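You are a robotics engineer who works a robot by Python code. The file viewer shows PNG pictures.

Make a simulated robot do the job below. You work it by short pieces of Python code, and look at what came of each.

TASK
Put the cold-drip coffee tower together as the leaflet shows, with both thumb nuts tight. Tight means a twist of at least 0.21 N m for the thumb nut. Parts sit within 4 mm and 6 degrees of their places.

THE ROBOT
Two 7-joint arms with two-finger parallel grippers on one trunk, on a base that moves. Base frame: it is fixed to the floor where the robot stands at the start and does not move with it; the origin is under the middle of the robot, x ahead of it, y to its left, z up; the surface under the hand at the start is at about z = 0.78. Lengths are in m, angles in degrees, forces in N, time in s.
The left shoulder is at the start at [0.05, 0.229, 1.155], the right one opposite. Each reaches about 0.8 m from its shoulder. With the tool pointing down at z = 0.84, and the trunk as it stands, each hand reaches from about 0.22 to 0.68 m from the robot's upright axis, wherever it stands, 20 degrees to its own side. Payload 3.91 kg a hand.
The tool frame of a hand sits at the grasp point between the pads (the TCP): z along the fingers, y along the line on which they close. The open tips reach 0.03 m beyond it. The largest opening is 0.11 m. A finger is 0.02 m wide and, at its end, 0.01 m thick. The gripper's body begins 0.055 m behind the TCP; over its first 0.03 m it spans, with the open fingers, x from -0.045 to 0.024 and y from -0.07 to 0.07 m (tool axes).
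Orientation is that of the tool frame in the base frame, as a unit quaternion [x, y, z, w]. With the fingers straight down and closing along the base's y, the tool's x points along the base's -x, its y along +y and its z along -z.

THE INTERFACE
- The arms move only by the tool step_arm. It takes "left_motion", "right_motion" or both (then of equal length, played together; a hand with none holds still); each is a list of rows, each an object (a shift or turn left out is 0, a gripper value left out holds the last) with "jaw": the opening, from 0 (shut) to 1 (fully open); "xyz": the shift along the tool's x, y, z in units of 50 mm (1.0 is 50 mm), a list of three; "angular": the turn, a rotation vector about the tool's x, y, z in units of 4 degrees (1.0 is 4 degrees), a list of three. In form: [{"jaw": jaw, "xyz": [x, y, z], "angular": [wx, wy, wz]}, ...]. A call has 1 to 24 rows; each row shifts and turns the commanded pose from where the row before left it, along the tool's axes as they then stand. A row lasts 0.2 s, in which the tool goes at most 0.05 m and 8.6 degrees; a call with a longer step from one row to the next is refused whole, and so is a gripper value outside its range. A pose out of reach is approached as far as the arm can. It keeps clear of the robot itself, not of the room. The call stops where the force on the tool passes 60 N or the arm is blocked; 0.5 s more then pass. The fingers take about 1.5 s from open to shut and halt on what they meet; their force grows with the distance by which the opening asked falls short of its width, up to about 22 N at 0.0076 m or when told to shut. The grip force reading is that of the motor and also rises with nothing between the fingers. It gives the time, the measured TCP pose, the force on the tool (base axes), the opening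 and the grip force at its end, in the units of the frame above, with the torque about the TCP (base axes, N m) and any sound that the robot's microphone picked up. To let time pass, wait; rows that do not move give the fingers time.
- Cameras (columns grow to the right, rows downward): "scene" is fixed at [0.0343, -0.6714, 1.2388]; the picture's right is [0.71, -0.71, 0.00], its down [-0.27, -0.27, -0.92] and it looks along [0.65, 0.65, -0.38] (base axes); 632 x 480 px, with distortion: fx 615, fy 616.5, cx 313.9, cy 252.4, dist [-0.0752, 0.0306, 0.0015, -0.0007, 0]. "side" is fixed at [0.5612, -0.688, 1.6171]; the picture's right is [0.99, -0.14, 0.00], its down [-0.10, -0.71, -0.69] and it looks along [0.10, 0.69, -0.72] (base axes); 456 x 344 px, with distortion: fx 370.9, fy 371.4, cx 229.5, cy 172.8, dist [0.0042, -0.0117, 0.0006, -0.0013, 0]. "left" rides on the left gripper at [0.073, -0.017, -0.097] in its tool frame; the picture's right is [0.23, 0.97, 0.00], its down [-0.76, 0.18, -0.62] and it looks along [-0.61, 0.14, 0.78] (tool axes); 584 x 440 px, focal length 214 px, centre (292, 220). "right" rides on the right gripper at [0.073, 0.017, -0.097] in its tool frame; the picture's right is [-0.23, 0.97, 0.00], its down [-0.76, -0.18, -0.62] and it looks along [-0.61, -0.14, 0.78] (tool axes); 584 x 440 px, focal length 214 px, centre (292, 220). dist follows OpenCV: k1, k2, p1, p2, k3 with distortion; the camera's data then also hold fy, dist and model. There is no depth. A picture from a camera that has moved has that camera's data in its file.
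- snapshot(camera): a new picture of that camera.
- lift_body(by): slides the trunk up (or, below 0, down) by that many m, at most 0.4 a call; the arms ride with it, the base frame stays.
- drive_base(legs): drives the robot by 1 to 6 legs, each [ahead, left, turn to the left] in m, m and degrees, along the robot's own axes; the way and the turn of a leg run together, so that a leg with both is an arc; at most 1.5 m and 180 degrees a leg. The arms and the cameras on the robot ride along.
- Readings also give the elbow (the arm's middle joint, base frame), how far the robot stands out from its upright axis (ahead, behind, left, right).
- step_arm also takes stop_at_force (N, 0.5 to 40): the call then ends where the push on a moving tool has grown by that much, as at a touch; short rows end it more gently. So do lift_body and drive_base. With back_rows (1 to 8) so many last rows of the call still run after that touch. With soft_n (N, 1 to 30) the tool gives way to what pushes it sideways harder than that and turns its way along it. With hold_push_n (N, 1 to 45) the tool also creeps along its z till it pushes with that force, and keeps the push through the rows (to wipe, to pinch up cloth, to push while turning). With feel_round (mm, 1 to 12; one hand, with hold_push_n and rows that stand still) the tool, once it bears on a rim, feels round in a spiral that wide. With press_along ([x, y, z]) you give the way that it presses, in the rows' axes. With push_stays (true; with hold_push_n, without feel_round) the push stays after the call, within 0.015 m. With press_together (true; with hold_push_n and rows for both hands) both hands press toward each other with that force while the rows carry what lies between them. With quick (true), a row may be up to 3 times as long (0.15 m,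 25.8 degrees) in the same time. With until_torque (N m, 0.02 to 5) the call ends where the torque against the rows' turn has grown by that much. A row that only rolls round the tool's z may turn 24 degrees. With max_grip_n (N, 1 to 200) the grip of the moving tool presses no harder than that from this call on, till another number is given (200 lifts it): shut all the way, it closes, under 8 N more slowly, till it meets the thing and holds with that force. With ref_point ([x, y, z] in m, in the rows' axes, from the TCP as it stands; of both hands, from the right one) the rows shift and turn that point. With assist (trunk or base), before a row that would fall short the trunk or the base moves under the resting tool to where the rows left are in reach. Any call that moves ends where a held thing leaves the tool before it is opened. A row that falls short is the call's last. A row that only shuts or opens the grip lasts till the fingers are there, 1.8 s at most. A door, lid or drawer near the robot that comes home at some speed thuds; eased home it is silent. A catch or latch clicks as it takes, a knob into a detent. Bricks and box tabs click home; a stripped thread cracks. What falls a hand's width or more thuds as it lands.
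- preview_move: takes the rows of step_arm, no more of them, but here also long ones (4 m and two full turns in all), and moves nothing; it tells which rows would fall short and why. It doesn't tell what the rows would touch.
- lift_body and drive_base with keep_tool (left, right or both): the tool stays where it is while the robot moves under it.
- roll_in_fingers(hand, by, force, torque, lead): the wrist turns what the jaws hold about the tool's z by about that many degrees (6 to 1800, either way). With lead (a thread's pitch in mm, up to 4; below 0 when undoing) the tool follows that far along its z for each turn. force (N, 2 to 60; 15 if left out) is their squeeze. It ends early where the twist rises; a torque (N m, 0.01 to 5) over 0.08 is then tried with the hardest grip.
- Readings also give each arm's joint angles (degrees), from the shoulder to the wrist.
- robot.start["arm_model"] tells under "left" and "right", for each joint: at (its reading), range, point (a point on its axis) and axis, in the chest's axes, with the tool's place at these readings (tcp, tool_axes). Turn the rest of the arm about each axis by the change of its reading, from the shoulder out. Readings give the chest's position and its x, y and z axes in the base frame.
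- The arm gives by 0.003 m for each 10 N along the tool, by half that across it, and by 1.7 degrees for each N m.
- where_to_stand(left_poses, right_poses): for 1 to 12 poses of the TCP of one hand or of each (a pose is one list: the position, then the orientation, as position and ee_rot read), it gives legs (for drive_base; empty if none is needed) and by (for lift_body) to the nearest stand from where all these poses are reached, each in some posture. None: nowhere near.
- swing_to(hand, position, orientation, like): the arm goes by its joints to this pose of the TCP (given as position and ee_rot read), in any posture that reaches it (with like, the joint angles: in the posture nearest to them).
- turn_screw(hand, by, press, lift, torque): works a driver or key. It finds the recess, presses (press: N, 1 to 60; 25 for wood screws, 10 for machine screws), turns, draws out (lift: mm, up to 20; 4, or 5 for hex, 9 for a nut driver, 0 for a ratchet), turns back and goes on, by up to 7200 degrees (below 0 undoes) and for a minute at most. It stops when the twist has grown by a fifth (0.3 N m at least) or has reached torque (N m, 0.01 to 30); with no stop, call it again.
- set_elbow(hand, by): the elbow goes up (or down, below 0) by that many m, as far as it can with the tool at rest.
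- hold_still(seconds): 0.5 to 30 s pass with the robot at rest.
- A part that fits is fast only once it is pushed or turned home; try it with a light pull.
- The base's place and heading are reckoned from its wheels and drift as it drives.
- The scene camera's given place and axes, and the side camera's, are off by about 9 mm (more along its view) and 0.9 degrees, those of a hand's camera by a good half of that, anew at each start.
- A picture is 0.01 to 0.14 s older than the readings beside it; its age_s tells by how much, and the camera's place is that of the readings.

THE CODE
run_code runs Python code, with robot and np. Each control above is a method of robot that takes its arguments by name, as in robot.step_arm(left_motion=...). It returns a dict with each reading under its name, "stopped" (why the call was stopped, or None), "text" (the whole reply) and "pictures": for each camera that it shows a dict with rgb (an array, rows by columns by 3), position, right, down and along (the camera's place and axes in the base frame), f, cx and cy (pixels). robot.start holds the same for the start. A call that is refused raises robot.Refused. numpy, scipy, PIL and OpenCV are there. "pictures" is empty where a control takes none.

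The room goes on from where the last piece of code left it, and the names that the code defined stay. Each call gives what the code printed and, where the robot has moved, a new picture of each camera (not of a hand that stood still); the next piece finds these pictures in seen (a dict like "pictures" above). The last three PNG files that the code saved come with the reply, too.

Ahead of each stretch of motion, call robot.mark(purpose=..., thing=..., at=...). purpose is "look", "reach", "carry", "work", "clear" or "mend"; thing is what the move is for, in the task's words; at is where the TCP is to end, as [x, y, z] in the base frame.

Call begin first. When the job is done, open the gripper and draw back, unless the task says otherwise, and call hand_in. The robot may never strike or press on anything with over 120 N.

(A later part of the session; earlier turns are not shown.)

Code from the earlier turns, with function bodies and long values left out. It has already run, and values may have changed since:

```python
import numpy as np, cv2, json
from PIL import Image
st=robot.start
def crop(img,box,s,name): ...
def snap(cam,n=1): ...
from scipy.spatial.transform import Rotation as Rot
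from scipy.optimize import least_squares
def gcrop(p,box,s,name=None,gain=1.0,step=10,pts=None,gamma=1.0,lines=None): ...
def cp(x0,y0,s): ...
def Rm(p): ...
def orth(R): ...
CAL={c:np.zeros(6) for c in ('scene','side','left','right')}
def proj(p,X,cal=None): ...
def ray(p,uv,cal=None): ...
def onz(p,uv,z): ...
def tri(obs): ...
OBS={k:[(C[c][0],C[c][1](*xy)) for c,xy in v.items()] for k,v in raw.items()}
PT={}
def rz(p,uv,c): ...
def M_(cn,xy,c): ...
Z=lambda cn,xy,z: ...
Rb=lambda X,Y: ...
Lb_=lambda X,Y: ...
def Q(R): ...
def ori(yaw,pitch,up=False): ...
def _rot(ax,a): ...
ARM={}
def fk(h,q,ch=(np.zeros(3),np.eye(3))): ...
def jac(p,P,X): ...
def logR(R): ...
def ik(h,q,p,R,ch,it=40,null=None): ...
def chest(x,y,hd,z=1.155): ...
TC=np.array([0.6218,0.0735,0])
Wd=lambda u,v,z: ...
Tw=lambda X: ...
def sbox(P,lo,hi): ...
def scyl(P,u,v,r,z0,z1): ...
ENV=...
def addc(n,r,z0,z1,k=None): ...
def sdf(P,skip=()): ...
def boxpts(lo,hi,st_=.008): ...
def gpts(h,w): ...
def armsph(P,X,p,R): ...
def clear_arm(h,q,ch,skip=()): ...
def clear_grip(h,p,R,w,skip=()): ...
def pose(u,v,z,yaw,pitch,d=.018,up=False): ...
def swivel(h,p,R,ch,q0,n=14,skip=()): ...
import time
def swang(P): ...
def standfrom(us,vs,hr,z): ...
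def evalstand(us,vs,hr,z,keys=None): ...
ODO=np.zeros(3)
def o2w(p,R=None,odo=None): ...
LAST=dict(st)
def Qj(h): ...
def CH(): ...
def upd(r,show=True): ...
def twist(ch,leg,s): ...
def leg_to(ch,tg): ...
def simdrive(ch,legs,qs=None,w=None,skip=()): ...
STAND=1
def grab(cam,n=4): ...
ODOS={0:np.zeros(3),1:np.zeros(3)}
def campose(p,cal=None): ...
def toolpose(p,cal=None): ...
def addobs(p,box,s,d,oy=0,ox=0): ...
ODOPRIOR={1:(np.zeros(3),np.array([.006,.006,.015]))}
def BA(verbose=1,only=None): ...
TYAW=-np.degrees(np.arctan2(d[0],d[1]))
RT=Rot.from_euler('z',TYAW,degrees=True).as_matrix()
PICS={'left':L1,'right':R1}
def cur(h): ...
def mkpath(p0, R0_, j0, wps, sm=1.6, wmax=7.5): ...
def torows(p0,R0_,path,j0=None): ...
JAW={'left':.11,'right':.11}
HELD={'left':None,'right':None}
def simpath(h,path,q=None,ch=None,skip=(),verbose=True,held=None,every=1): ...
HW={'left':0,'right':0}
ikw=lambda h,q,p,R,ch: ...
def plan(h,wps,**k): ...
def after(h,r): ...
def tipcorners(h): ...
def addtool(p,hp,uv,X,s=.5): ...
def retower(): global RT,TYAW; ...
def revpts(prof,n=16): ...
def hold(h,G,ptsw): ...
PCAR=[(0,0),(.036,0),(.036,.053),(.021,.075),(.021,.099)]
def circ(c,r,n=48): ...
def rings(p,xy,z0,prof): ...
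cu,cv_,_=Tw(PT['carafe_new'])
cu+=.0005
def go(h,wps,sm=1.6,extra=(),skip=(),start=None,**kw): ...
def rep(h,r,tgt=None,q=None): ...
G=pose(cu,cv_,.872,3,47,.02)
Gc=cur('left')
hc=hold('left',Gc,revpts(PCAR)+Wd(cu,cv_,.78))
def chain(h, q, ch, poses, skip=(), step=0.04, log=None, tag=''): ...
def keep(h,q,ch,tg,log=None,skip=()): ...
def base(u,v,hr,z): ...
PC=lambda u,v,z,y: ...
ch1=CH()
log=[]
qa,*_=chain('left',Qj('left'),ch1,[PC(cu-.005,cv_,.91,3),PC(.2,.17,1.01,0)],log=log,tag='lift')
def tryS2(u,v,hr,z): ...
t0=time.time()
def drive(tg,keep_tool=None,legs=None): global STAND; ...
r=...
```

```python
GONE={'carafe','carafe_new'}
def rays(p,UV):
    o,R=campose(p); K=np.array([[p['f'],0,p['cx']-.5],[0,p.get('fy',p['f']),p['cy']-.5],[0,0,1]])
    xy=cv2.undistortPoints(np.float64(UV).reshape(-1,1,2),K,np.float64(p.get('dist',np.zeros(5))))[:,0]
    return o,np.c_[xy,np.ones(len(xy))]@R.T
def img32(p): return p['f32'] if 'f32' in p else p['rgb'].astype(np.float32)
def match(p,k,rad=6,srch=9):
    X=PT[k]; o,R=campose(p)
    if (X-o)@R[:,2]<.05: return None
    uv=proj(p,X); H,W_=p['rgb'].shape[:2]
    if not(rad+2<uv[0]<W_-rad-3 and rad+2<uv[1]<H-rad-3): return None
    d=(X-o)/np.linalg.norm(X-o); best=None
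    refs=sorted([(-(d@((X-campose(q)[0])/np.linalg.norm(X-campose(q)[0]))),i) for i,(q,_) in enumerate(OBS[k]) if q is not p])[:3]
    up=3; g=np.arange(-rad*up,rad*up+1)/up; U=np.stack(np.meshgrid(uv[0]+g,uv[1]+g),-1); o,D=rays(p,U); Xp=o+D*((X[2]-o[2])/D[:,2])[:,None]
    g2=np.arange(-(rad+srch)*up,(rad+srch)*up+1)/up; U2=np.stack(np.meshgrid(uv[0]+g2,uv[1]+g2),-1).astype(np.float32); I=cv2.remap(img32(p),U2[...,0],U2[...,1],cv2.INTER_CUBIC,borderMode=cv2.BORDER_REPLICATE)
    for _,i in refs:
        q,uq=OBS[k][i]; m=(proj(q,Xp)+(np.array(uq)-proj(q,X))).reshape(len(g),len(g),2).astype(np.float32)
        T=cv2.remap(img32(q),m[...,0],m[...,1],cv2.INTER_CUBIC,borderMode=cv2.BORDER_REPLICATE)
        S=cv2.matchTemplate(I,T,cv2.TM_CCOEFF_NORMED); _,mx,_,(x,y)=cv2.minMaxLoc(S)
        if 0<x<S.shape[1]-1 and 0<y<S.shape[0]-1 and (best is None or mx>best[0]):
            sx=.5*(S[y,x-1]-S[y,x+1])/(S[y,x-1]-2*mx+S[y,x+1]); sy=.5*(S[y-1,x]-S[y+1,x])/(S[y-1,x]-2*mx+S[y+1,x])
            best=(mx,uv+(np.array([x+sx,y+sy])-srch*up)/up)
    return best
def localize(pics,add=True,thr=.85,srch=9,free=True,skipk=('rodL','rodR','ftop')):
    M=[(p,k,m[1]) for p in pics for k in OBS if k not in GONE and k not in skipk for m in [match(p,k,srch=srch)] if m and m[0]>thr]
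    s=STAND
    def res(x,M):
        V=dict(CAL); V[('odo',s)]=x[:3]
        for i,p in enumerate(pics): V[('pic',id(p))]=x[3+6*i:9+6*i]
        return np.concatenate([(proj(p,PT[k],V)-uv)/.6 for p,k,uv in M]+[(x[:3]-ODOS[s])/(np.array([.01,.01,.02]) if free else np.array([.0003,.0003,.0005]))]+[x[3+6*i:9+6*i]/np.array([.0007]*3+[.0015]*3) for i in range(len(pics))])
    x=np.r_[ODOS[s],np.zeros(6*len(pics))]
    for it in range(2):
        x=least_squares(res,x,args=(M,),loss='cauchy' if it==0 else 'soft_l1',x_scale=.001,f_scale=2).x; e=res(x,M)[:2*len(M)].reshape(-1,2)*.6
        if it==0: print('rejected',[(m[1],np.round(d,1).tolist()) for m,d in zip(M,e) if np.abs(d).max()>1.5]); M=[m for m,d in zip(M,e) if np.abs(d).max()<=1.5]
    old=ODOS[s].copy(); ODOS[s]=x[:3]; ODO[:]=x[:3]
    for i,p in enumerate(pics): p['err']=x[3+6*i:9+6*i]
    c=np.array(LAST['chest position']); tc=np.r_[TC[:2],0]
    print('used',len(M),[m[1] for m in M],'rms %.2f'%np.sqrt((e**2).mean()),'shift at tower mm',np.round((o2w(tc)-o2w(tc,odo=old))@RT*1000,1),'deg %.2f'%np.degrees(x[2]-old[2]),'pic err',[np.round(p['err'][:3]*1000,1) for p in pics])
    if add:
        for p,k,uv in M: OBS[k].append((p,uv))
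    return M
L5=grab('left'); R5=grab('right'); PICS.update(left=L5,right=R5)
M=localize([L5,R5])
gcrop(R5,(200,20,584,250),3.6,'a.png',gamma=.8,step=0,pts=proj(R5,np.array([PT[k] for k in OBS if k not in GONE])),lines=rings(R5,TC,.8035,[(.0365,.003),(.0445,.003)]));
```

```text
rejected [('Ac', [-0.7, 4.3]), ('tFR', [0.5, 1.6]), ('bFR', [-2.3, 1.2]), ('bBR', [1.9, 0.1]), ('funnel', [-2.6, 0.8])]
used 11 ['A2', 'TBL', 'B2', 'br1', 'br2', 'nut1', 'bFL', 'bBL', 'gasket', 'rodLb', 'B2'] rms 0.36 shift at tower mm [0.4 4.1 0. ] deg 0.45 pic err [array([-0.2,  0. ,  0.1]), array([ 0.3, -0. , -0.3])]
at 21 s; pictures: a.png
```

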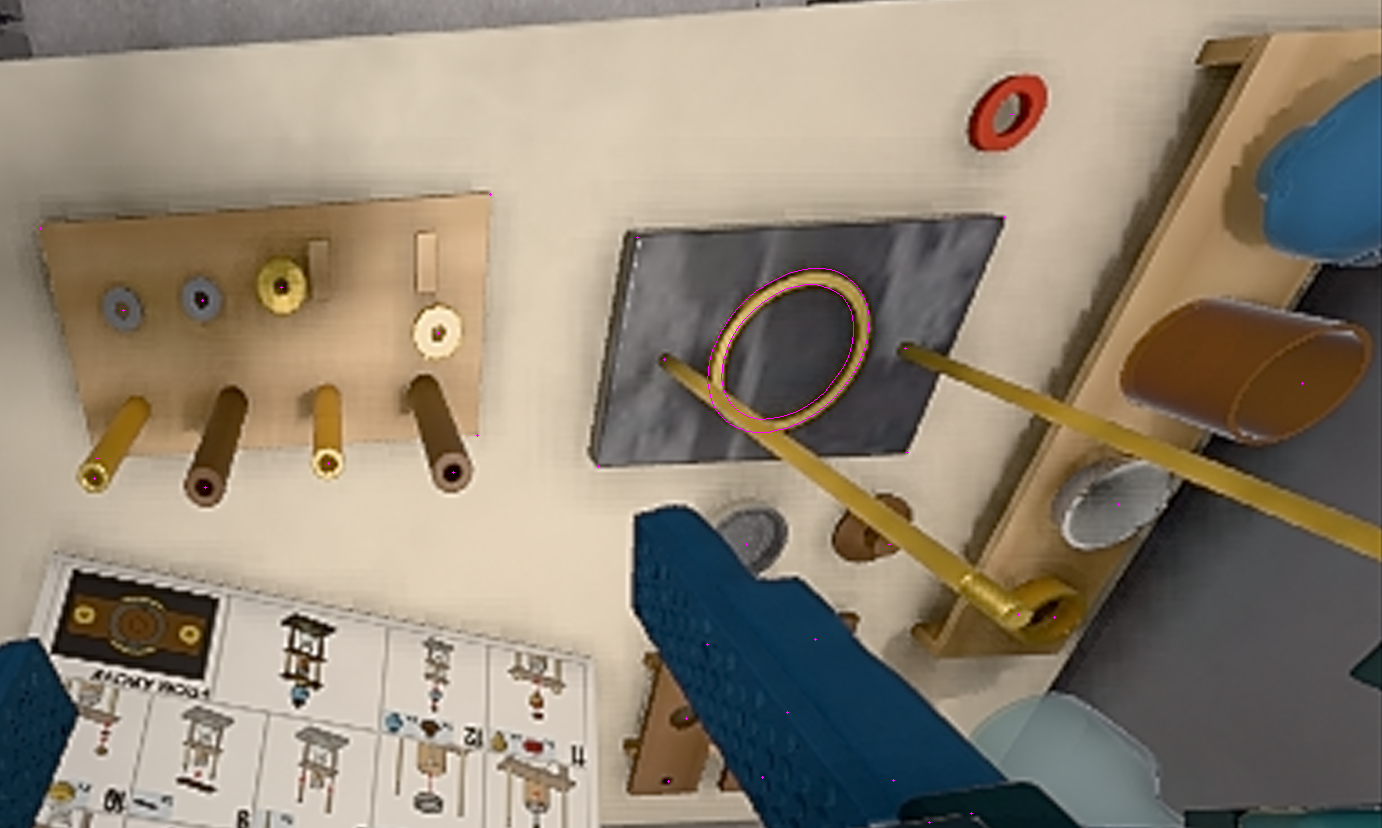

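```python
wps=[(*PC(0.0,.148,1.02,-4),None,.045),(*PC(-.064,.105,.99,-8),None,.04),(*PC(-.06,.035,.945,-4),None,.03),(*PC(0,0,.922,0),None,.02)]
path,rows=plan('left',wps); q,w=simpath('left',path)
def heldmin(h,path,skip=()):
    out=(1,'')
    for p,R,j in path:
        D=sdf(HELD[h]@R.T+p,skip); k=min(D,key=lambda k:D[k].min()); out=min(out,(D[k].min(),k))
    return out
if w>.015 and heldmin('left',path)[0]>.012:
    r=go('left',wps)
    L6=grab('left'); PICS['left']=L6; S6=grab('scene'); D6=grab('side')
    ringl=lambda p: rings(p,TC,.8035,[(.037,.004),(.0445,.004)])+rings(p,TC,.83,[(.033,0),(.035,.004),(.036,.053),(.021,.075),(.021,.099)])
    i1=gcrop(L6,(180,0,420,240),3.5,None,gamma=.7,step=0,lines=ringl(L6)); i2=gcrop(S6,(205,190,305,310),7,None,gamma=.7,step=0,lines=ringl(S6))
    Image.fromarray(np.hstack([i1,i2])).save('a.png'); gcrop(D6,(180,130,250,210),10,'b.png',gamma=.7,step=0,lines=ringl(D6))
```

```text
1 [0.18  0.163 1.025] [ 86  40 -98  62  80 -38  18] sw   7 el [-0.24  0.2   1.22] arm 0.062 rodL body 0.066 rodL fing 0.125 partition held 0.081 valve  
 2 [0.141 0.16  1.027] [  88   48 -100   75   74  -38   26] sw   8 el [-0.28  0.23  1.23] arm 0.042 partition body 0.055 rodL fing 0.104 rodL held 0.082 valve  
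 3 [0.097 0.157 1.029] [  89   56 -101   88   68  -39   32] sw   8 el [-0.31  0.25  1.23] arm 0.040 partition body 0.029 rodL fing 0.067 rodL held 0.069 chamber  
 4 [0.053 0.154 1.031] [  89   64 -101   99   64  -40   36] sw   7 el [-0.35  0.27  1.23] arm 0.043 partition body 0.024 rodL fing 0.045 rodL held 0.045 chamber  
 5 [0.009 0.15  1.033] [  90   71 -102  109   60  -41   38] sw   7 el [-0.39  0.28  1.23] arm 0.055 partition body 0.024 rodL fing 0.042 rodL held 0.039 chamber  
 6 [-0.028  0.139  1.027] [  89   77 -102  117   56  -41   41] sw   7 el [-0.42  0.28  1.23] arm 0.071 partition body 0.049 rodL fing 0.032 rodL held 0.030 rodL  
 7 [-0.059  0.119  1.013] [  86   80 -104  124   50  -41   45] sw   8 el [-0.44  0.28  1.23] arm 0.090 partition body 0.066 rodL fing 0.034 rodL held 0.025 rodL  
 8 [-0.075  0.097  0.998] [  83   79 -105  128   41  -41   52] sw   9 el [-0.44  0.28  1.22] arm 0.101 partition body 0.080 rodL fing 0.047 rodL held 0.026 rodL  
 9 [-0.076  0.072  0.983] [  80   75 -105  129   32  -45   62] sw   9 el [-0.41  0.28  1.22] arm 0.100 partition body 0.077 rodL fing 0.046 rodL held 0.021 rodL  
10 [-0.074  0.048  0.967] [  77   70 -105  130   26  -50   71] sw   8 el [-0.39  0.28  1.2 ] arm 0.083 partition body 0.073 rodL fing 0.040 rodL held 0.024 rodL  
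11 [-0.065  0.031  0.956] [  75   65 -104  128   23  -53   75] sw   7 el [-0.36  0.27  1.19] arm 0.064 partition body 0.065 rodL fing 0.032 rodL held 0.025 rodL  
12 [-0.049  0.021  0.95 ] [  74   60 -104  125   23  -55   77] sw   6 el [-0.34  0.26  1.19] arm 0.051 partition body 0.052 rodL fing 0.024 rodL held 0.020 rodL  
13 [-0.033  0.012  0.944] [  74   56 -103  122   23  -56   79] sw   6 el [-0.32  0.25  1.18] arm 0.043 partition body 0.043 rodL fing 0.025 rodL held 0.021 rodL  
14 [-0.019  0.003  0.939] [  73   53 -103  118   23  -57   80] sw   5 el [-0.31  0.24  1.17] arm 0.041 partition body 0.035 rodL fing 0.030 rodL held 0.027 base  
15 [-0.014 -0.     0.937] [  73   51 -103  117   23  -57   80] sw   5 el [-0.3   0.24  1.17] arm 0.042 partition body 0.032 rodR fing 0.032 rodR held 0.025 base  
stopped: None | t 24.7 | at [-0.0138  0.0025  0.9359] miss [-0.2  2.5 -0.7] deg [-0.06  0.1  -0.11]
 q [  72.9   51.8 -101.9  117.4   23.7  -56.9   79.3] sim [  73.   51. -103.  117.   23.  -57.   80.] sw 5 clear 0.041 partition chest z 1.2347
 F [ 0.7  0.1 -1.7] T [-0.04  0.03  0.  ] w 0.0417 gf 13.1 {}
at 25 s; pictures: scene, left, side, a.png, b.png
```

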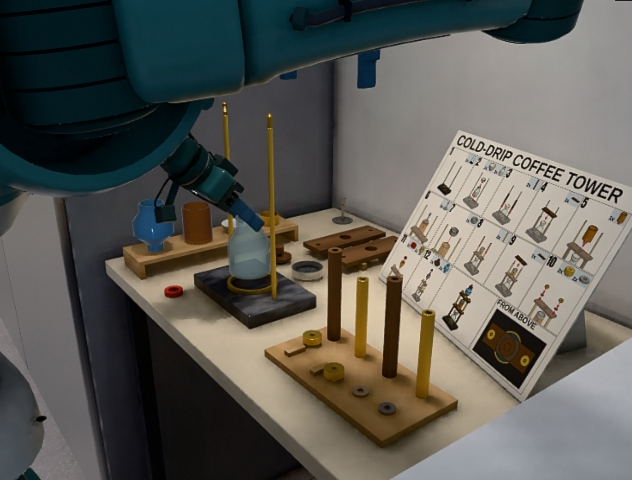

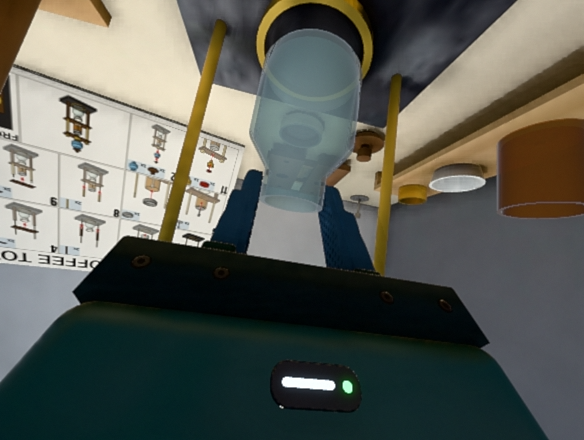

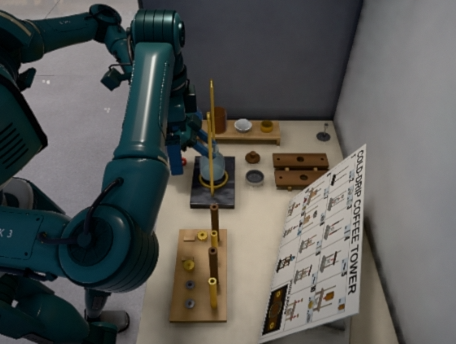

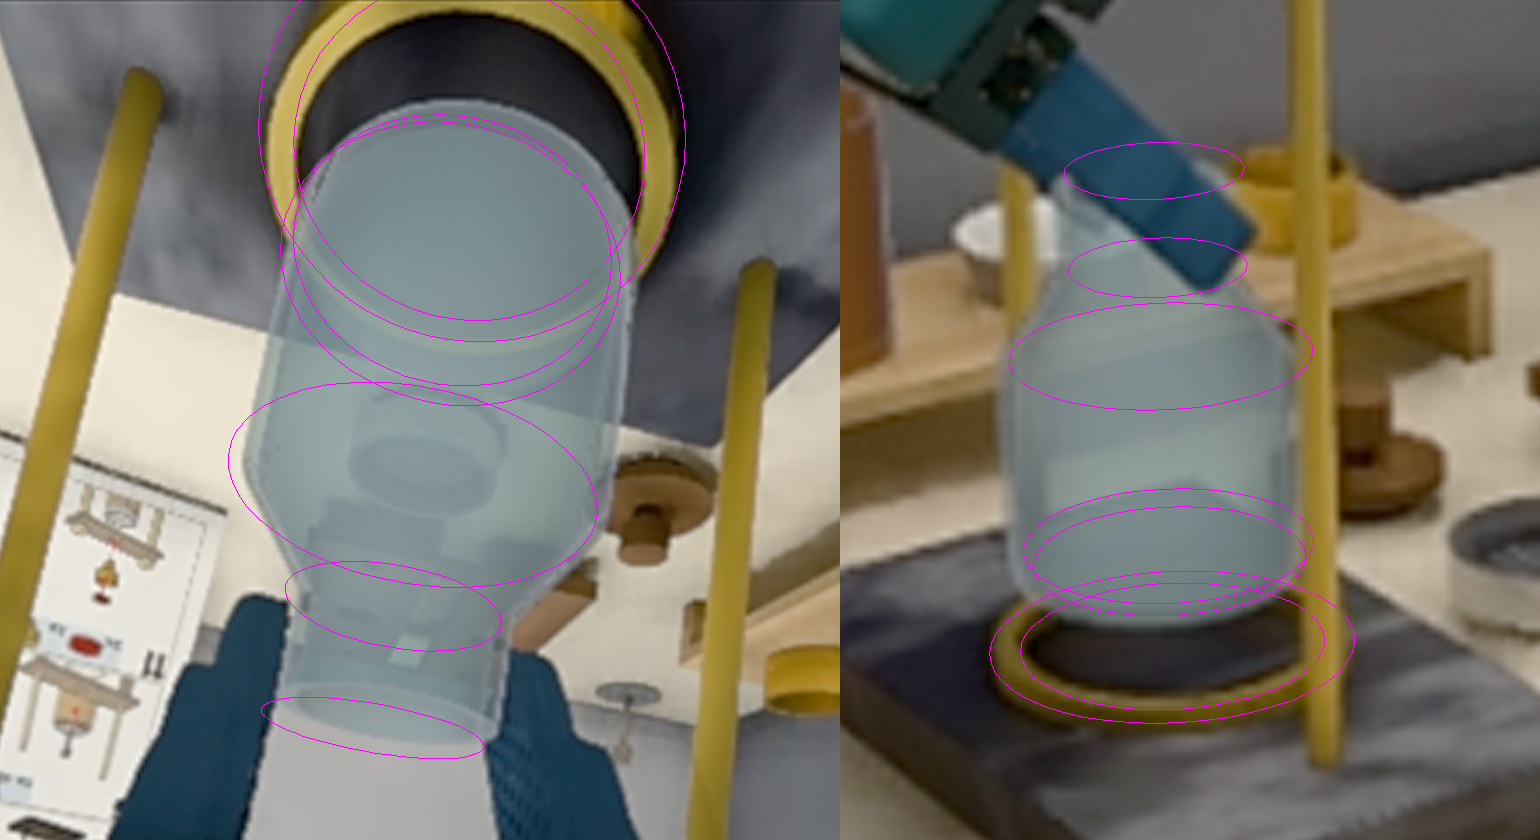

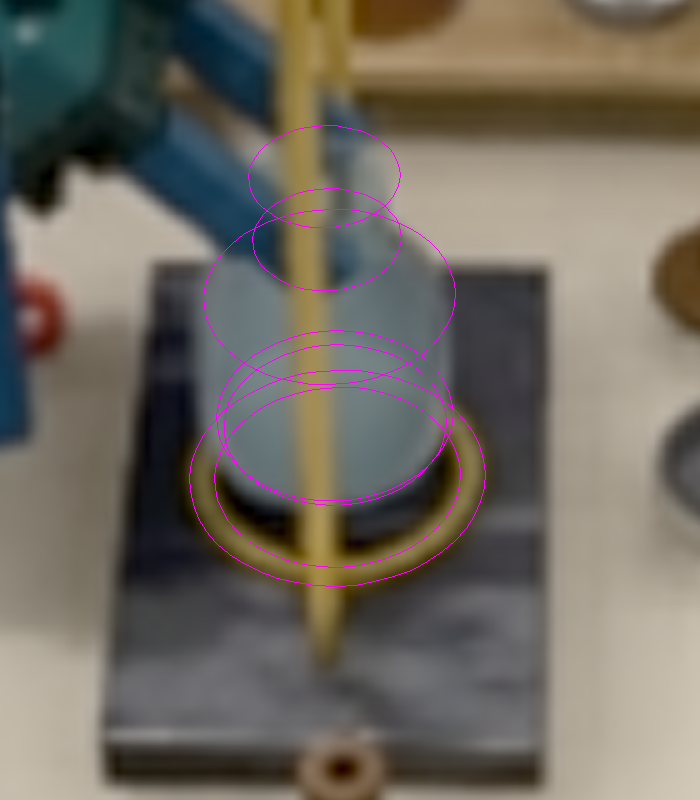

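```python
def rel(h,steps,sm=1.2,**kw):
    # steps: (du,dv,dz,step per row[,jaw]) from the present pose, tower axes, orientation kept
    p,R=cur(h); wps=[]
    for s in steps:
        p=p+RT@np.array(s[:3],float); wps.append((p,R,s[4] if len(s)>4 else None,s[3]))
    return go(h,wps,sm=sm,**kw)
r=rel('left',[(.002,-.0028,-.010,.006),(0,0,-.019,.004)],stop_at_force=3)
L7=grab('left'); PICS['left']=L7; S7=grab('scene')
ringl=lambda p: rings(p,TC,.8035,[(.033,0),(.035,.004),(.036,.053),(.021,.075),(.021,.099)])
i1=gcrop(L7,(180,0,420,240),3.5,None,gamma=.7,step=0,lines=ringl(L7)); i2=gcrop(S7,(205,190,305,310),7,None,gamma=.7,step=0)
Image.fromarray(np.hstack([i1,i2])).save('a.png')
```

```text
stopped: stopped in row 8 (left hand): the force on the tool changed by as much as was asked; the commanded pose now lies on the row's line, as far along as the tool got | t 26.8 | at [-0.0111 -0.0016  0.9152] miss [ 0.7 -1.3  8.3] deg [-0.    0.04 -0.05]
 q [  70.    50.1 -101.9  114.7   20.8  -55.7   80.4] sim [  69.   50. -103.  114.   19.  -55.   82.] sw 5 clear 0.044 partition chest z 1.2347
 F [-0.7  0.5 -1.5] T [-0.02  0.01  0.01] w 0.0417 gf 13.4 {'stopped in row 8 (left hand)': "the force on the tool changed by as much as was asked; the commanded pose now lies on the row's line, as far along as the tool got"}
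at 27 s; pictures: scene, left, side, a.png
```

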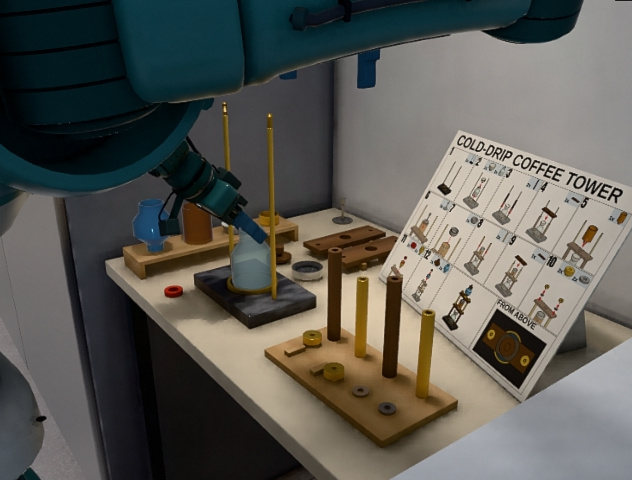

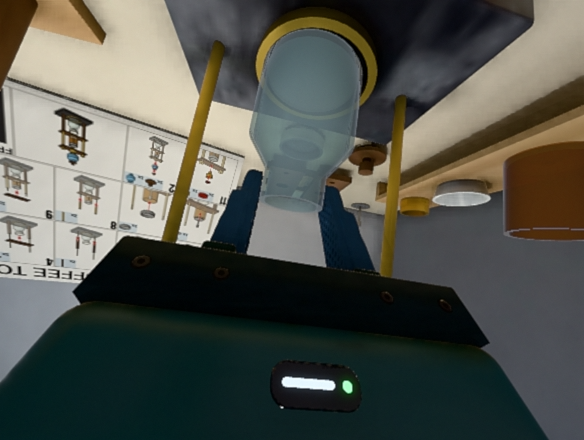

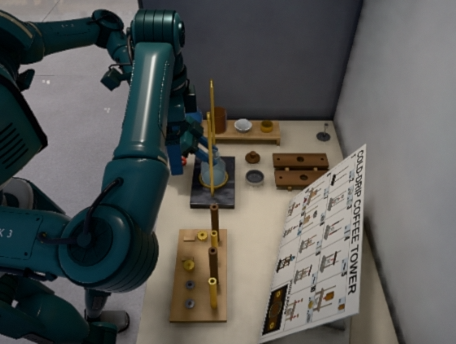

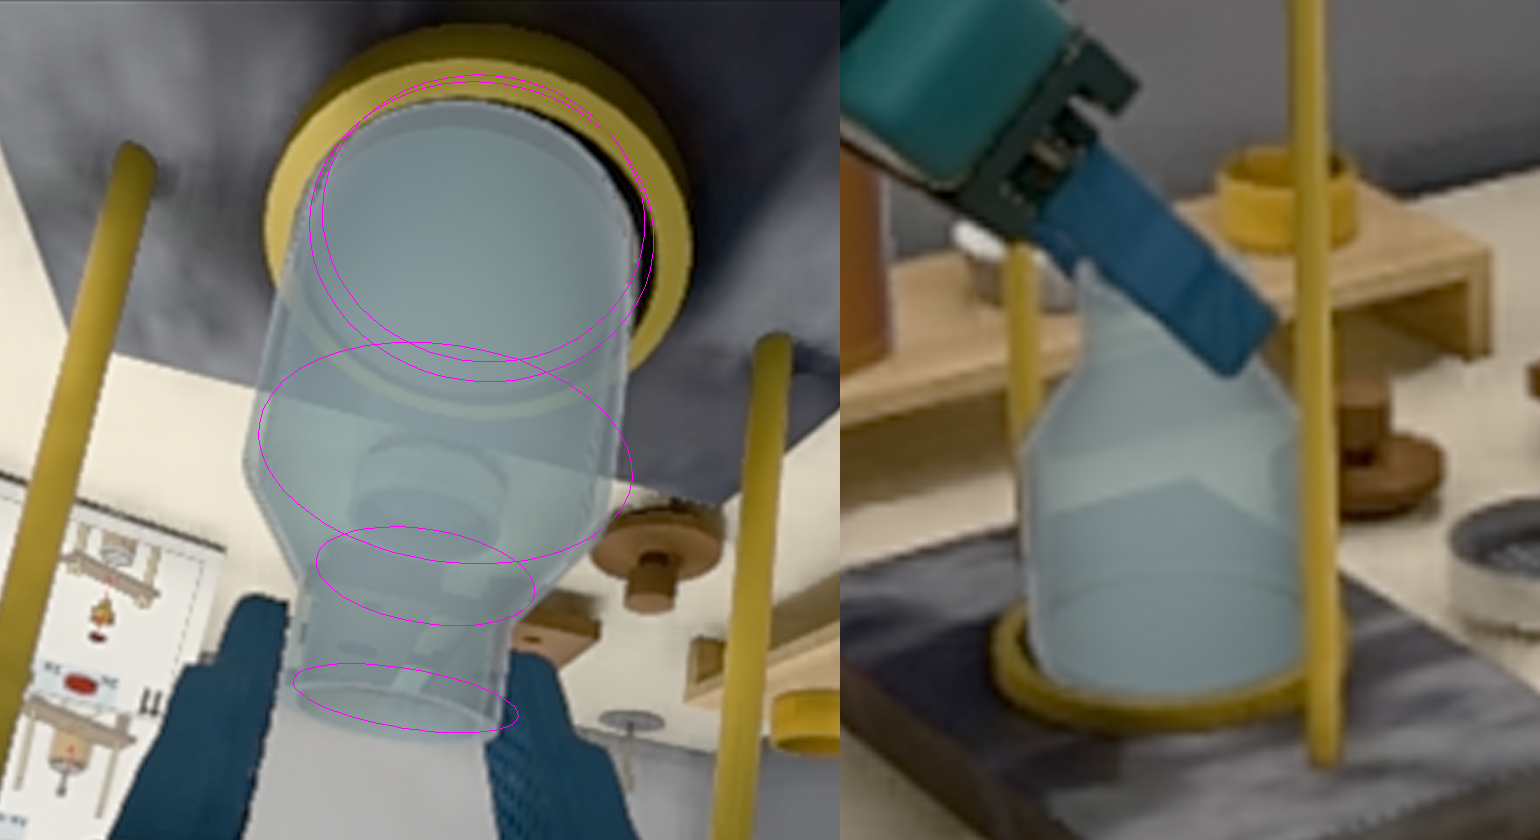

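```python
r=rel('left',[(0,.0015,-.001,.002),(0,0,-.006,.002)],stop_at_force=4)
L7=grab('left'); PICS['left']=L7; S7=grab('scene')
i1=gcrop(L7,(180,0,420,240),3.5,None,gamma=.7,step=0,lines=ringl(L7)); i2=gcrop(S7,(205,190,305,310),7,None,gamma=.7,step=0)
Image.fromarray(np.hstack([i1,i2])).save('a.png')
```

```text
stopped: stopped in row 5 (left hand): the force on the tool changed by as much as was asked; the commanded pose now lies on the row's line, as far along as the tool got | t 28.3 | at [-0.0116 -0.0007  0.9115] miss [-0.5 -0.6  3.3] deg [-0.01 -0.17 -0.04]
 q [  69.4   50.1 -101.8  114.3   20.1  -55.4   80.6] sim [  69.   50. -102.  114.   20.  -55.   81.] sw 5 clear 0.044 partition chest z 1.2347
 F [ 0.  -0.3 -0.1] T [0.03 0.02 0.02] w 0.0417 gf 13.1 {'stopped in row 5 (left hand)': "the force on the tool changed by as much as was asked; the commanded pose now lies on the row's line, as far along as the tool got"}
at 28 s; pictures: scene, left, side, a.png
```

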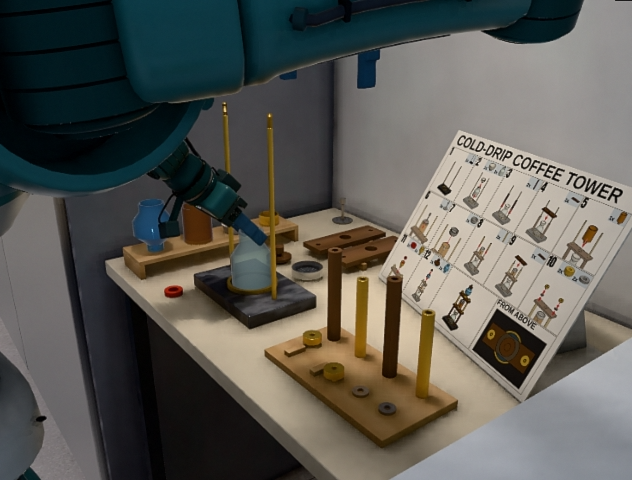

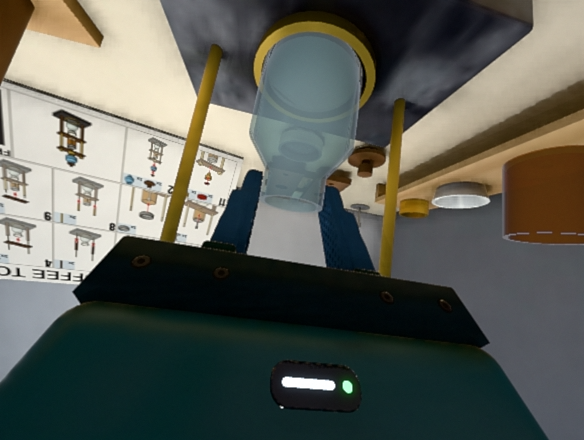

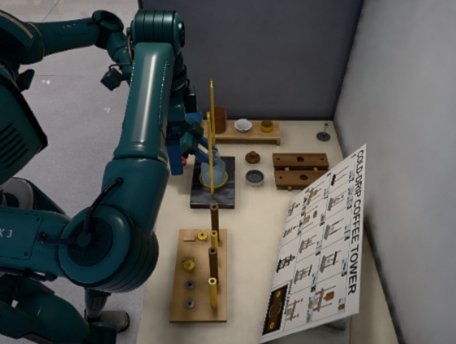

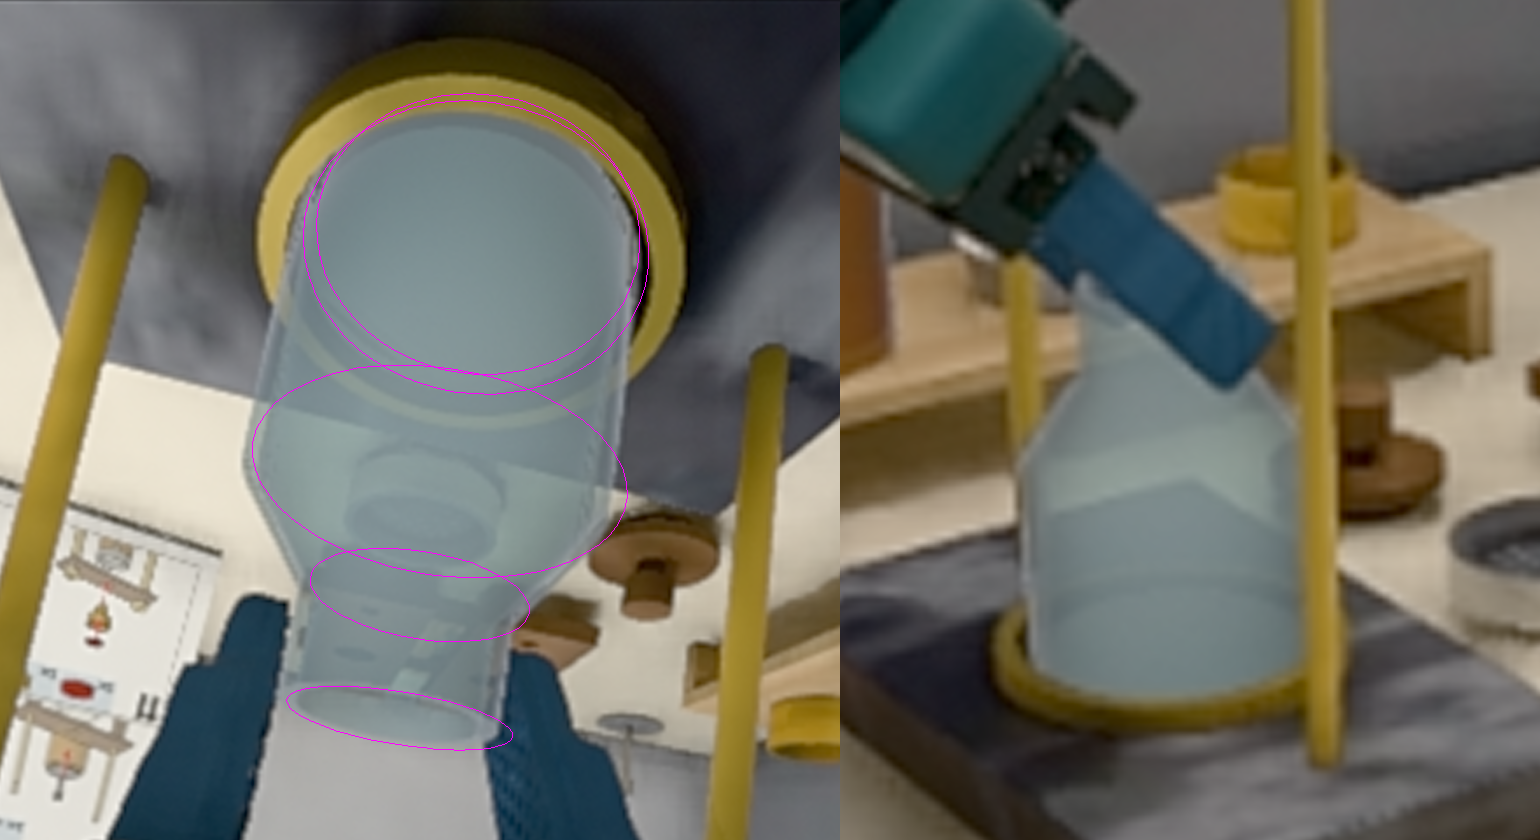

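```python
ENV['carafe']=('c',0,0,.036,.8035,.865); ENV['carafe_n']=('c',0,0,.022,.86,.903); HELD['left']=None; HW['left']=0
gcrop(L7,(385,150,584,260),7,'a.png',gamma=.7,step=10,pts=proj(L7,np.array([PT[k] for k in('funnel','valve','chamber','lid')])))
fu,fv,fz=Tw(PT['funnel']); print(fu,fv,fz)
PF=lambda u,v,z,y=0: pose(u,v,z,y,73,.019)
p0,R0_=cur('left'); JAW['left']=.07
GF=PF(fu,fv,.833,4)
wps=[(p0-R0_[:,2]*.04+[0,0,.005],R0_,.075,.025),(*pose(-.068,.04,.975,-3,52,.02),None,.04),(*pose(-.06,.14,.99,0,62,.02),None,.045),(*pose(.04,.19,.96,4,73,.02),.08,.045),(GF[0]-GF[1][:,2]*.05,GF[1],.08,.035)]
path,rows=plan('left',wps); q,w=simpath('left',path)
q,w=simpath('left',mkpath(*path[-1],[(*GF,None,.02)]),q=q,skip=('funnel',))
```

```text
0.08935469557886613 0.21949461997241357 0.8347718663434068
 1 [-0.016 -0.001  0.917] [  70   51 -102  116   20  -56   81] sw   4 el [-0.3   0.24  1.16] arm 0.043 partition body 0.034 rodL fing 0.013 carafe_n   
 2 [-0.03  -0.     0.934] [  71   53 -101  120   21  -59   80] sw   4 el [-0.31  0.24  1.17] arm 0.042 partition body 0.047 rodL fing 0.018 carafe_n   
 3 [-0.048  0.009  0.955] [  74   58 -101  126   26  -59   77] sw   4 el [-0.33  0.25  1.18] arm 0.046 partition body 0.056 rodL fing 0.020 rodL   
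 4 [-0.069  0.031  0.979] [  78   65 -101  130   34  -58   70] sw   5 el [-0.36  0.27  1.2 ] arm 0.064 partition body 0.065 rodL fing 0.036 rodL   
 5 [-0.077  0.063  0.994] [  83   71 -101  130   45  -56   61] sw   6 el [-0.39  0.28  1.22] arm 0.090 partition body 0.069 rodL fing 0.054 rodL   
 6 [-0.073  0.105  1.002] [  87   74 -101  124   58  -56   49] sw   6 el [-0.41  0.28  1.22] arm 0.086 partition body 0.060 rodL fing 0.046 rodL   
 7 [-0.058  0.141  1.004] [  89   74 -100  116   67  -57   39] sw   6 el [-0.4   0.28  1.23] arm 0.069 partition body 0.056 rodL fing 0.038 rodL   
 8 [-0.023  0.162  0.995] [  89   67 -100  104   74  -59   33] sw   6 el [-0.37  0.27  1.23] arm 0.048 partition body 0.036 rodL fing 0.038 rodL   
 9 [0.014 0.18  0.984] [  88   59 -100   90   80  -61   27] sw   7 el [-0.33  0.26  1.23] arm 0.037 partition body 0.047 rodL fing 0.050 rodL   
10 [0.04  0.195 0.964] [  86   54 -100   79   84  -60   21] sw   9 el [-0.3   0.25  1.22] arm 0.037 partition body 0.060 rodL fing 0.045 chamber   
11 [0.054 0.205 0.935] [  82   50 -100   71   85  -57   17] sw  10 el [-0.29  0.24  1.2 ] arm 0.040 partition body 0.061 partition fing 0.028 chamber   
12 [0.065 0.215 0.908] [  79   46 -100   63   87  -54   12] sw  11 el [-0.27  0.22  1.19] arm 0.046 partition body 0.052 partition fing 0.034 chamber   
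13 [0.069 0.218 0.899] [  78   45 -100   60   88  -53   11] sw  11 el [-0.27  0.22  1.18] arm 0.049 partition body 0.049 partition fing 0.035 funnel   
 1 [0.071 0.218 0.895] [  77   44 -100   59   88  -53   10] sw  11 el [-0.27  0.22  1.18] arm 0.051 partition body 0.049 partition fing 0.036 chamber   
 2 [0.074 0.218 0.882] [ 76  43 -99  56  89 -52   9] sw  12 el [-0.26  0.21  1.17] arm 0.051 partition body 0.040 chamber fing 0.035 rack   
 3 [0.079 0.219 0.868] [ 74  41 -99  52  90 -51   7] sw  12 el [-0.25  0.2   1.16] arm 0.050 partition body 0.027 chamber fing 0.021 rack   
 4 [0.082 0.219 0.856] [ 73  38 -99  48  91 -50   5] sw  12 el [-0.25  0.19  1.16] arm 0.047 chamber body 0.017 chamber fing 0.008 rack   
 5 [0.084 0.219 0.851] [ 72  38 -98  47  92 -49   4] sw  12 el [-0.25  0.19  1.15] arm 0.043 chamber body 0.014 chamber fing 0.004 rack
at 28 s; pictures: a.png
```

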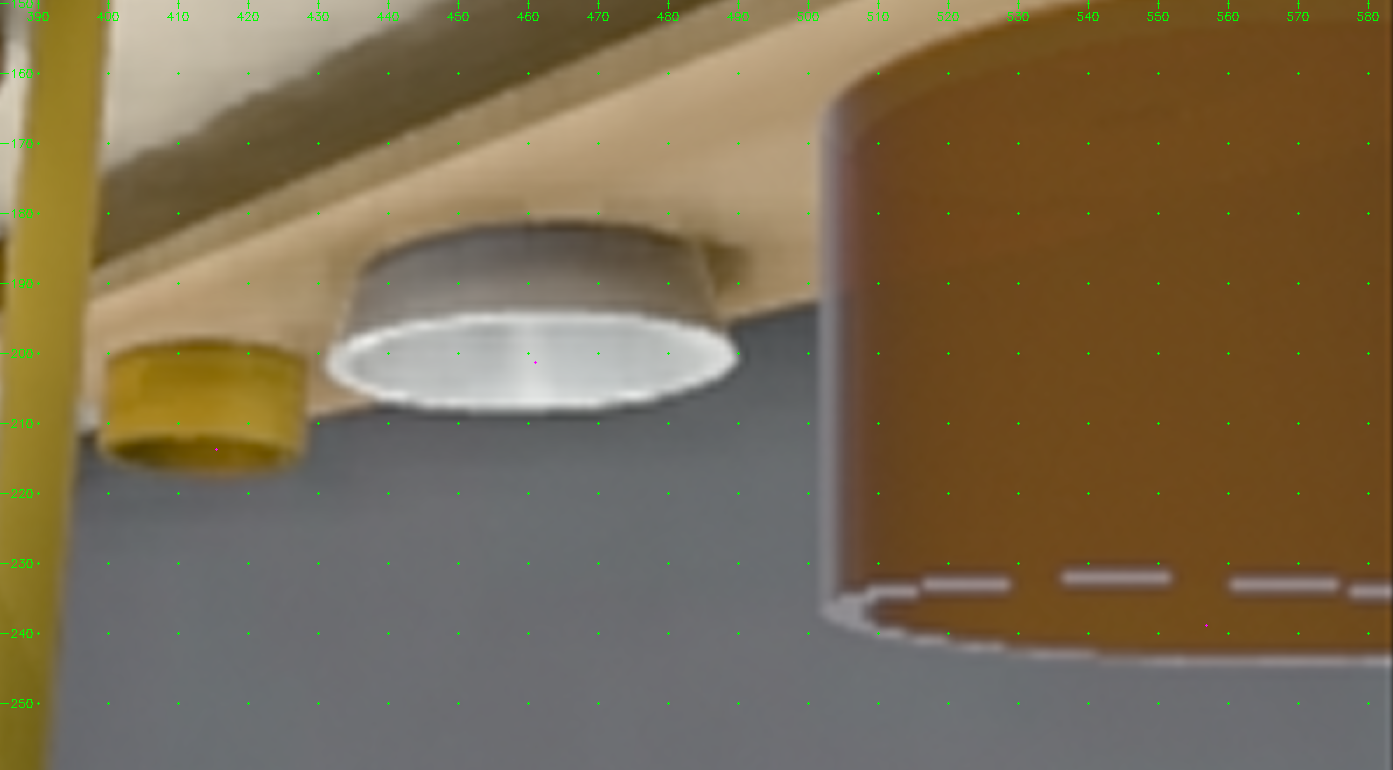

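```python
def go(h,wps,sm=1.6,extra=(),skip=(),start=None,open_to=None,check=.012,**kw):
    p0,R0_=start or cur(h); pre=[]
    j0=JAW[h]
    if open_to is not None: pre=[{'jaw':round(open_to/.11,4)}]; j0=open_to; HW[h]=0; HELD[h]=None
    path=mkpath(p0,R0_,j0,wps,sm=sm); rows=pre+torows(p0,R0_,path,j0)+list(extra)
    assert len(rows)<=24,len(rows)
    q,w=simpath(h,path,verbose=False,skip=skip); assert w>check,('arm clearance',w)
    r=robot.step_arm(**{h+'_motion':rows},**kw); upd(r,False); JAW[h]=path[-1][2]
    for e in extra:
        if 'jaw' in e: JAW[h]=e['jaw']*.11
    if JAW[h]==0: HW[h]=r[h+'_gripper_width']
    rep(h,r,path[-1],q); return r
def mark(purpose,thing,p): robot.mark(purpose=purpose,thing=thing,at=[round(float(x),4) for x in p])
GF=PF(fu,fv,.8345,4)
mark('clear','carafe',wps[0][0])
r=go('left',[(p0-R0_[:,2]*.035+[0,0,.005],R0_,None,.025)],open_to=.072,sm=1.0) if False else None
mark('reach','funnel',GF[0])
r=go('left',wps,open_to=.072)
L8=grab('left'); PICS['left']=L8
gcrop(L8,(140,0,440,260),4,'a.png',gamma=.7,step=20,lines=rings(L8,PT['funnel'],.8348,[(.029,0),(.025,-.019)])+rings(L8,PT['valve'],.8369,[(.021,0)])+rings(L8,PT['chamber'],.8867,[(.028,0)]));
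```

```text
stopped: None | t 32.0 | at [0.0697 0.2192 0.8995] miss [0.5 1.1 0.5] deg [ 0.   -0.03  0.26]
 q [ 76.9  45.  -97.6  59.5  87.3 -54.   10.3] sim [  78.   45. -100.   60.   88.  -53.   11.] sw 10 clear 0.050 partition chest z 1.2356
 F [-0.5 -0.6 -0.5] T [ 0.   -0.02  0.01] w 0.0808 gf 0.1 {}
at 32 s; pictures: scene, left, side, a.png
```

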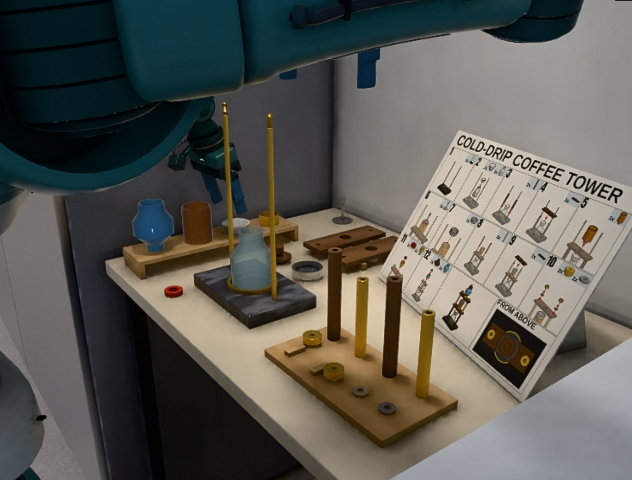

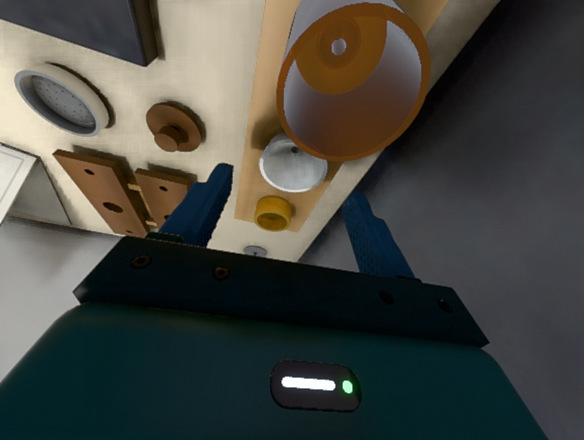

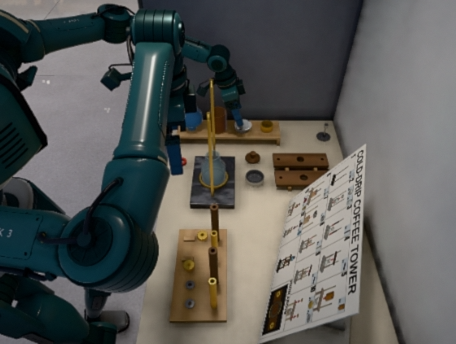

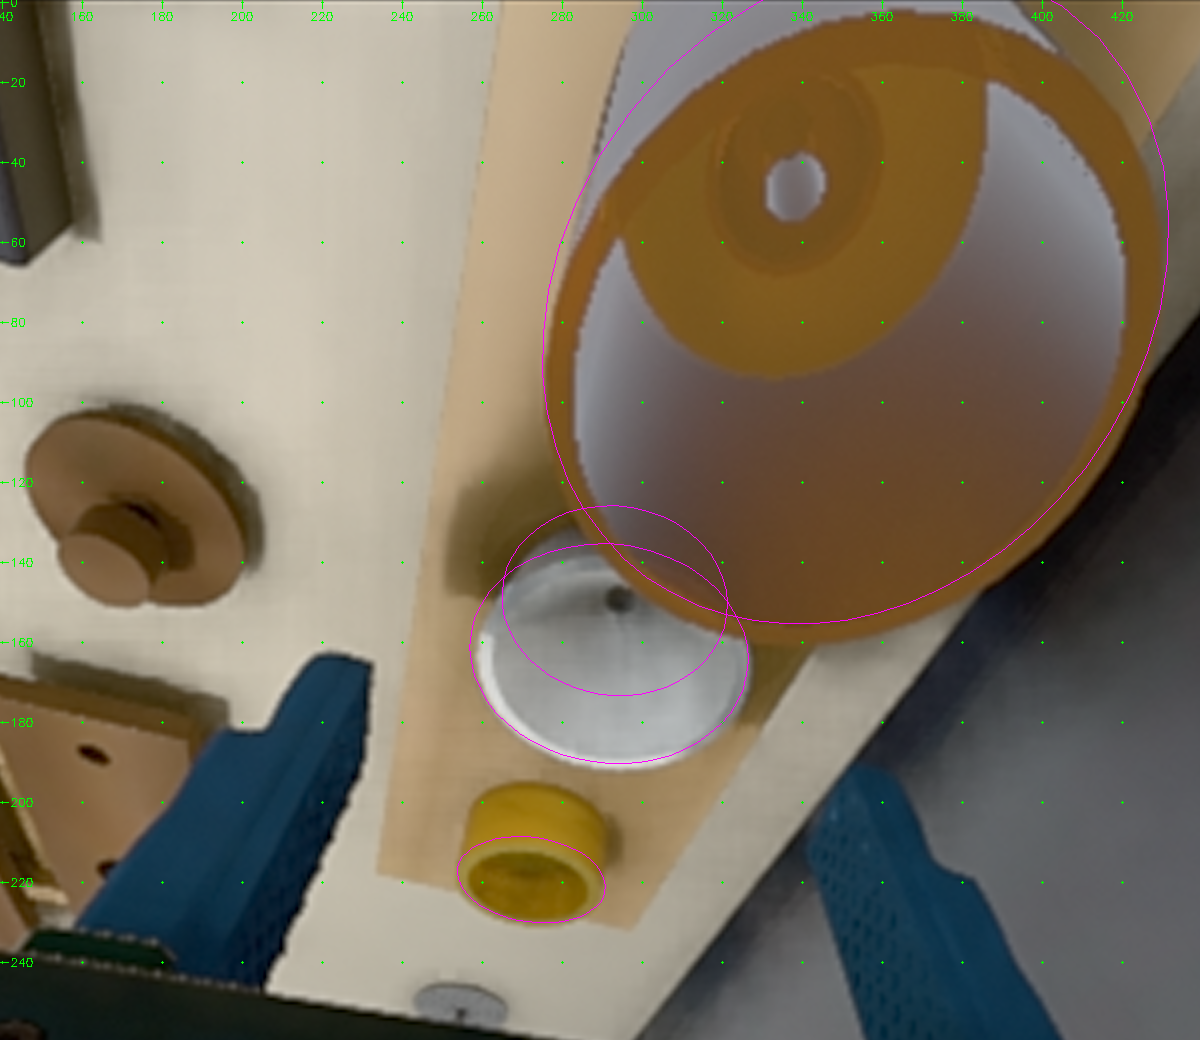

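```python
def edges(p,UV,N,rad=3,pol=None,sig=.6,prior=None,along=1):
    I=img32(p); s=np.arange(-rad-1,rad+1.001,.125); Tn=np.stack([-N[:,1],N[:,0]],1); prof=0
    for t in np.linspace(-along,along,3):
        U=(UV[:,None]+Tn[:,None]*t+N[:,None]*s[None,:,None]).astype(np.float32)
        prof=prof+cv2.remap(I,U[...,0],U[...,1],cv2.INTER_CUBIC,borderMode=cv2.BORDER_REPLICATE)/3
    from scipy.ndimage import gaussian_filter1d
    g=gaussian_filter1d(prof,sig/.125,axis=1,order=1,mode='nearest')/.125
    m=np.linalg.norm(g,axis=2) if pol is None else np.maximum(g@np.array(pol,float)/np.linalg.norm(pol),0)
    w=np.exp(-.5*(s/(prior or rad))**2); ispk=np.zeros_like(m,bool); ispk[:,1:-1]=(m[:,1:-1]>=m[:,:-2])&(m[:,1:-1]>m[:,2:]); ispk[:,np.abs(s)>rad]=False
    k=np.argmax(m*w*ispk,1).clip(1,len(s)-2); i=np.arange(len(UV)); a0,a1,a2=m[i,k-1],m[i,k],m[i,k+1]
    off=s[k]+.125*np.clip(.5*(a0-a2)/np.minimum(a0-2*a1+a2,-1e-9),-1,1)
    H,W_=I.shape[:2]; ok=ispk[i,k]&(UV[:,0]>2)&(UV[:,0]<W_-3)&(UV[:,1]>2)&(UV[:,1]<H-3)
    return UV+N*off[:,None],a1*ok
def fitcircle(p,c,r,rads=(4,2,1.5),freer=True,arc=None,pol=None,minS=4,n=72,ret=False):
    c=np.array(c,float); a_=np.radians(np.linspace(*(arc or(0,360)),n,endpoint=False)+TYAW); E=np.stack([np.cos(a_),np.sin(a_),0*a_],1); Tt=np.stack([-np.sin(a_),np.cos(a_),0*a_],1); x=np.r_[c[:2],r]
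    f=lambda x: np.r_[x[:2],c[2]]+E*(x[2] if freer else r)
    for rad in rads:
        X=f(x); UV=proj(p,X); T=proj(p,X+Tt*1e-4)-UV; N=np.stack([T[:,1],-T[:,0]],1); N/=np.linalg.norm(N,axis=1)[:,None]; N*=np.sign(((proj(p,X+E*1e-4)-UV)*N).sum(1))[:,None]
        Pm,S=edges(p,UV,N,rad,pol); ok=S>minS
        res=lambda x: np.r_[((proj(p,f(x))-Pm)*N).sum(1)[ok],(x[2]-r)*200]
        x=least_squares(res,x,loss='cauchy',f_scale=rad/5,x_scale=.001).x
    e=res(x)[:-1]; cc=np.r_[x[:2],c[2]]
    print('  circle',np.round(Tw(cc),4),'moved mm',np.round((Tw(cc)-Tw(c))[:2]*1000,1),'r %.4f'%x[2],'inl %d/%d'%((np.abs(e)<.5).sum(),n))
    return cc,(x[2] if freer else r)
def addcirc(p,k,r,**kw):
    cc,rr=fitcircle(p,PT[k],r,**kw); OBS[k].append((p,proj(p,cc))); return proj(p,circ(cc,rr))
ls=[addcirc(L8,'funnel',.029),addcirc(L8,'valve',.021),addcirc(L8,'chamber',.028,rads=(9,5,2,1.5)),addcirc(L8,'lid',.0085,rads=(6,3,1.5)),addcirc(L8,'sieve',.029,rads=(4,2,1.5)),addcirc(L8,'Bc',.012,rads=(4,2,1.5)),addcirc(L8,'B1',.005,rads=(3,2,1.5)),addcirc(L8,'A1',.005,rads=(3,2,1.5))]
gcrop(L8,(0,0,440,260),3.2,'a.png',gamma=.7,step=0,lines=ls);
```

```text
circle [0.0911 0.2211 0.8348] moved mm [1.8 1.6] r 0.0287 inl 61/72
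  circle [0.1736 0.2227 0.8369] moved mm [4.  1.5] r 0.0190 inl 53/72
  circle [0.007  0.2216 0.8865] moved mm [2.7 1.4] r 0.0285 inl 68/72
  circle [0.1204 0.1076 0.8138] moved mm [-0.8  3.9] r 0.0097 inl 70/72
  circle [0.1247 0.0136 0.7999] moved mm [ 0.7 -1. ] r 0.0271 inl 48/72
  circle [0.2734 0.0087 0.8039] moved mm [0.5 0.3] r 0.0117 inl 72/72
  circle [0.204  0.0074 0.8038] moved mm [0.9 0.6] r 0.0043 inl 72/72
  circle [0.2027 0.0872 0.8038] moved mm [1.3 0.7] r 0.0042 inl 72/72
at 32 s; pictures: a.png
```

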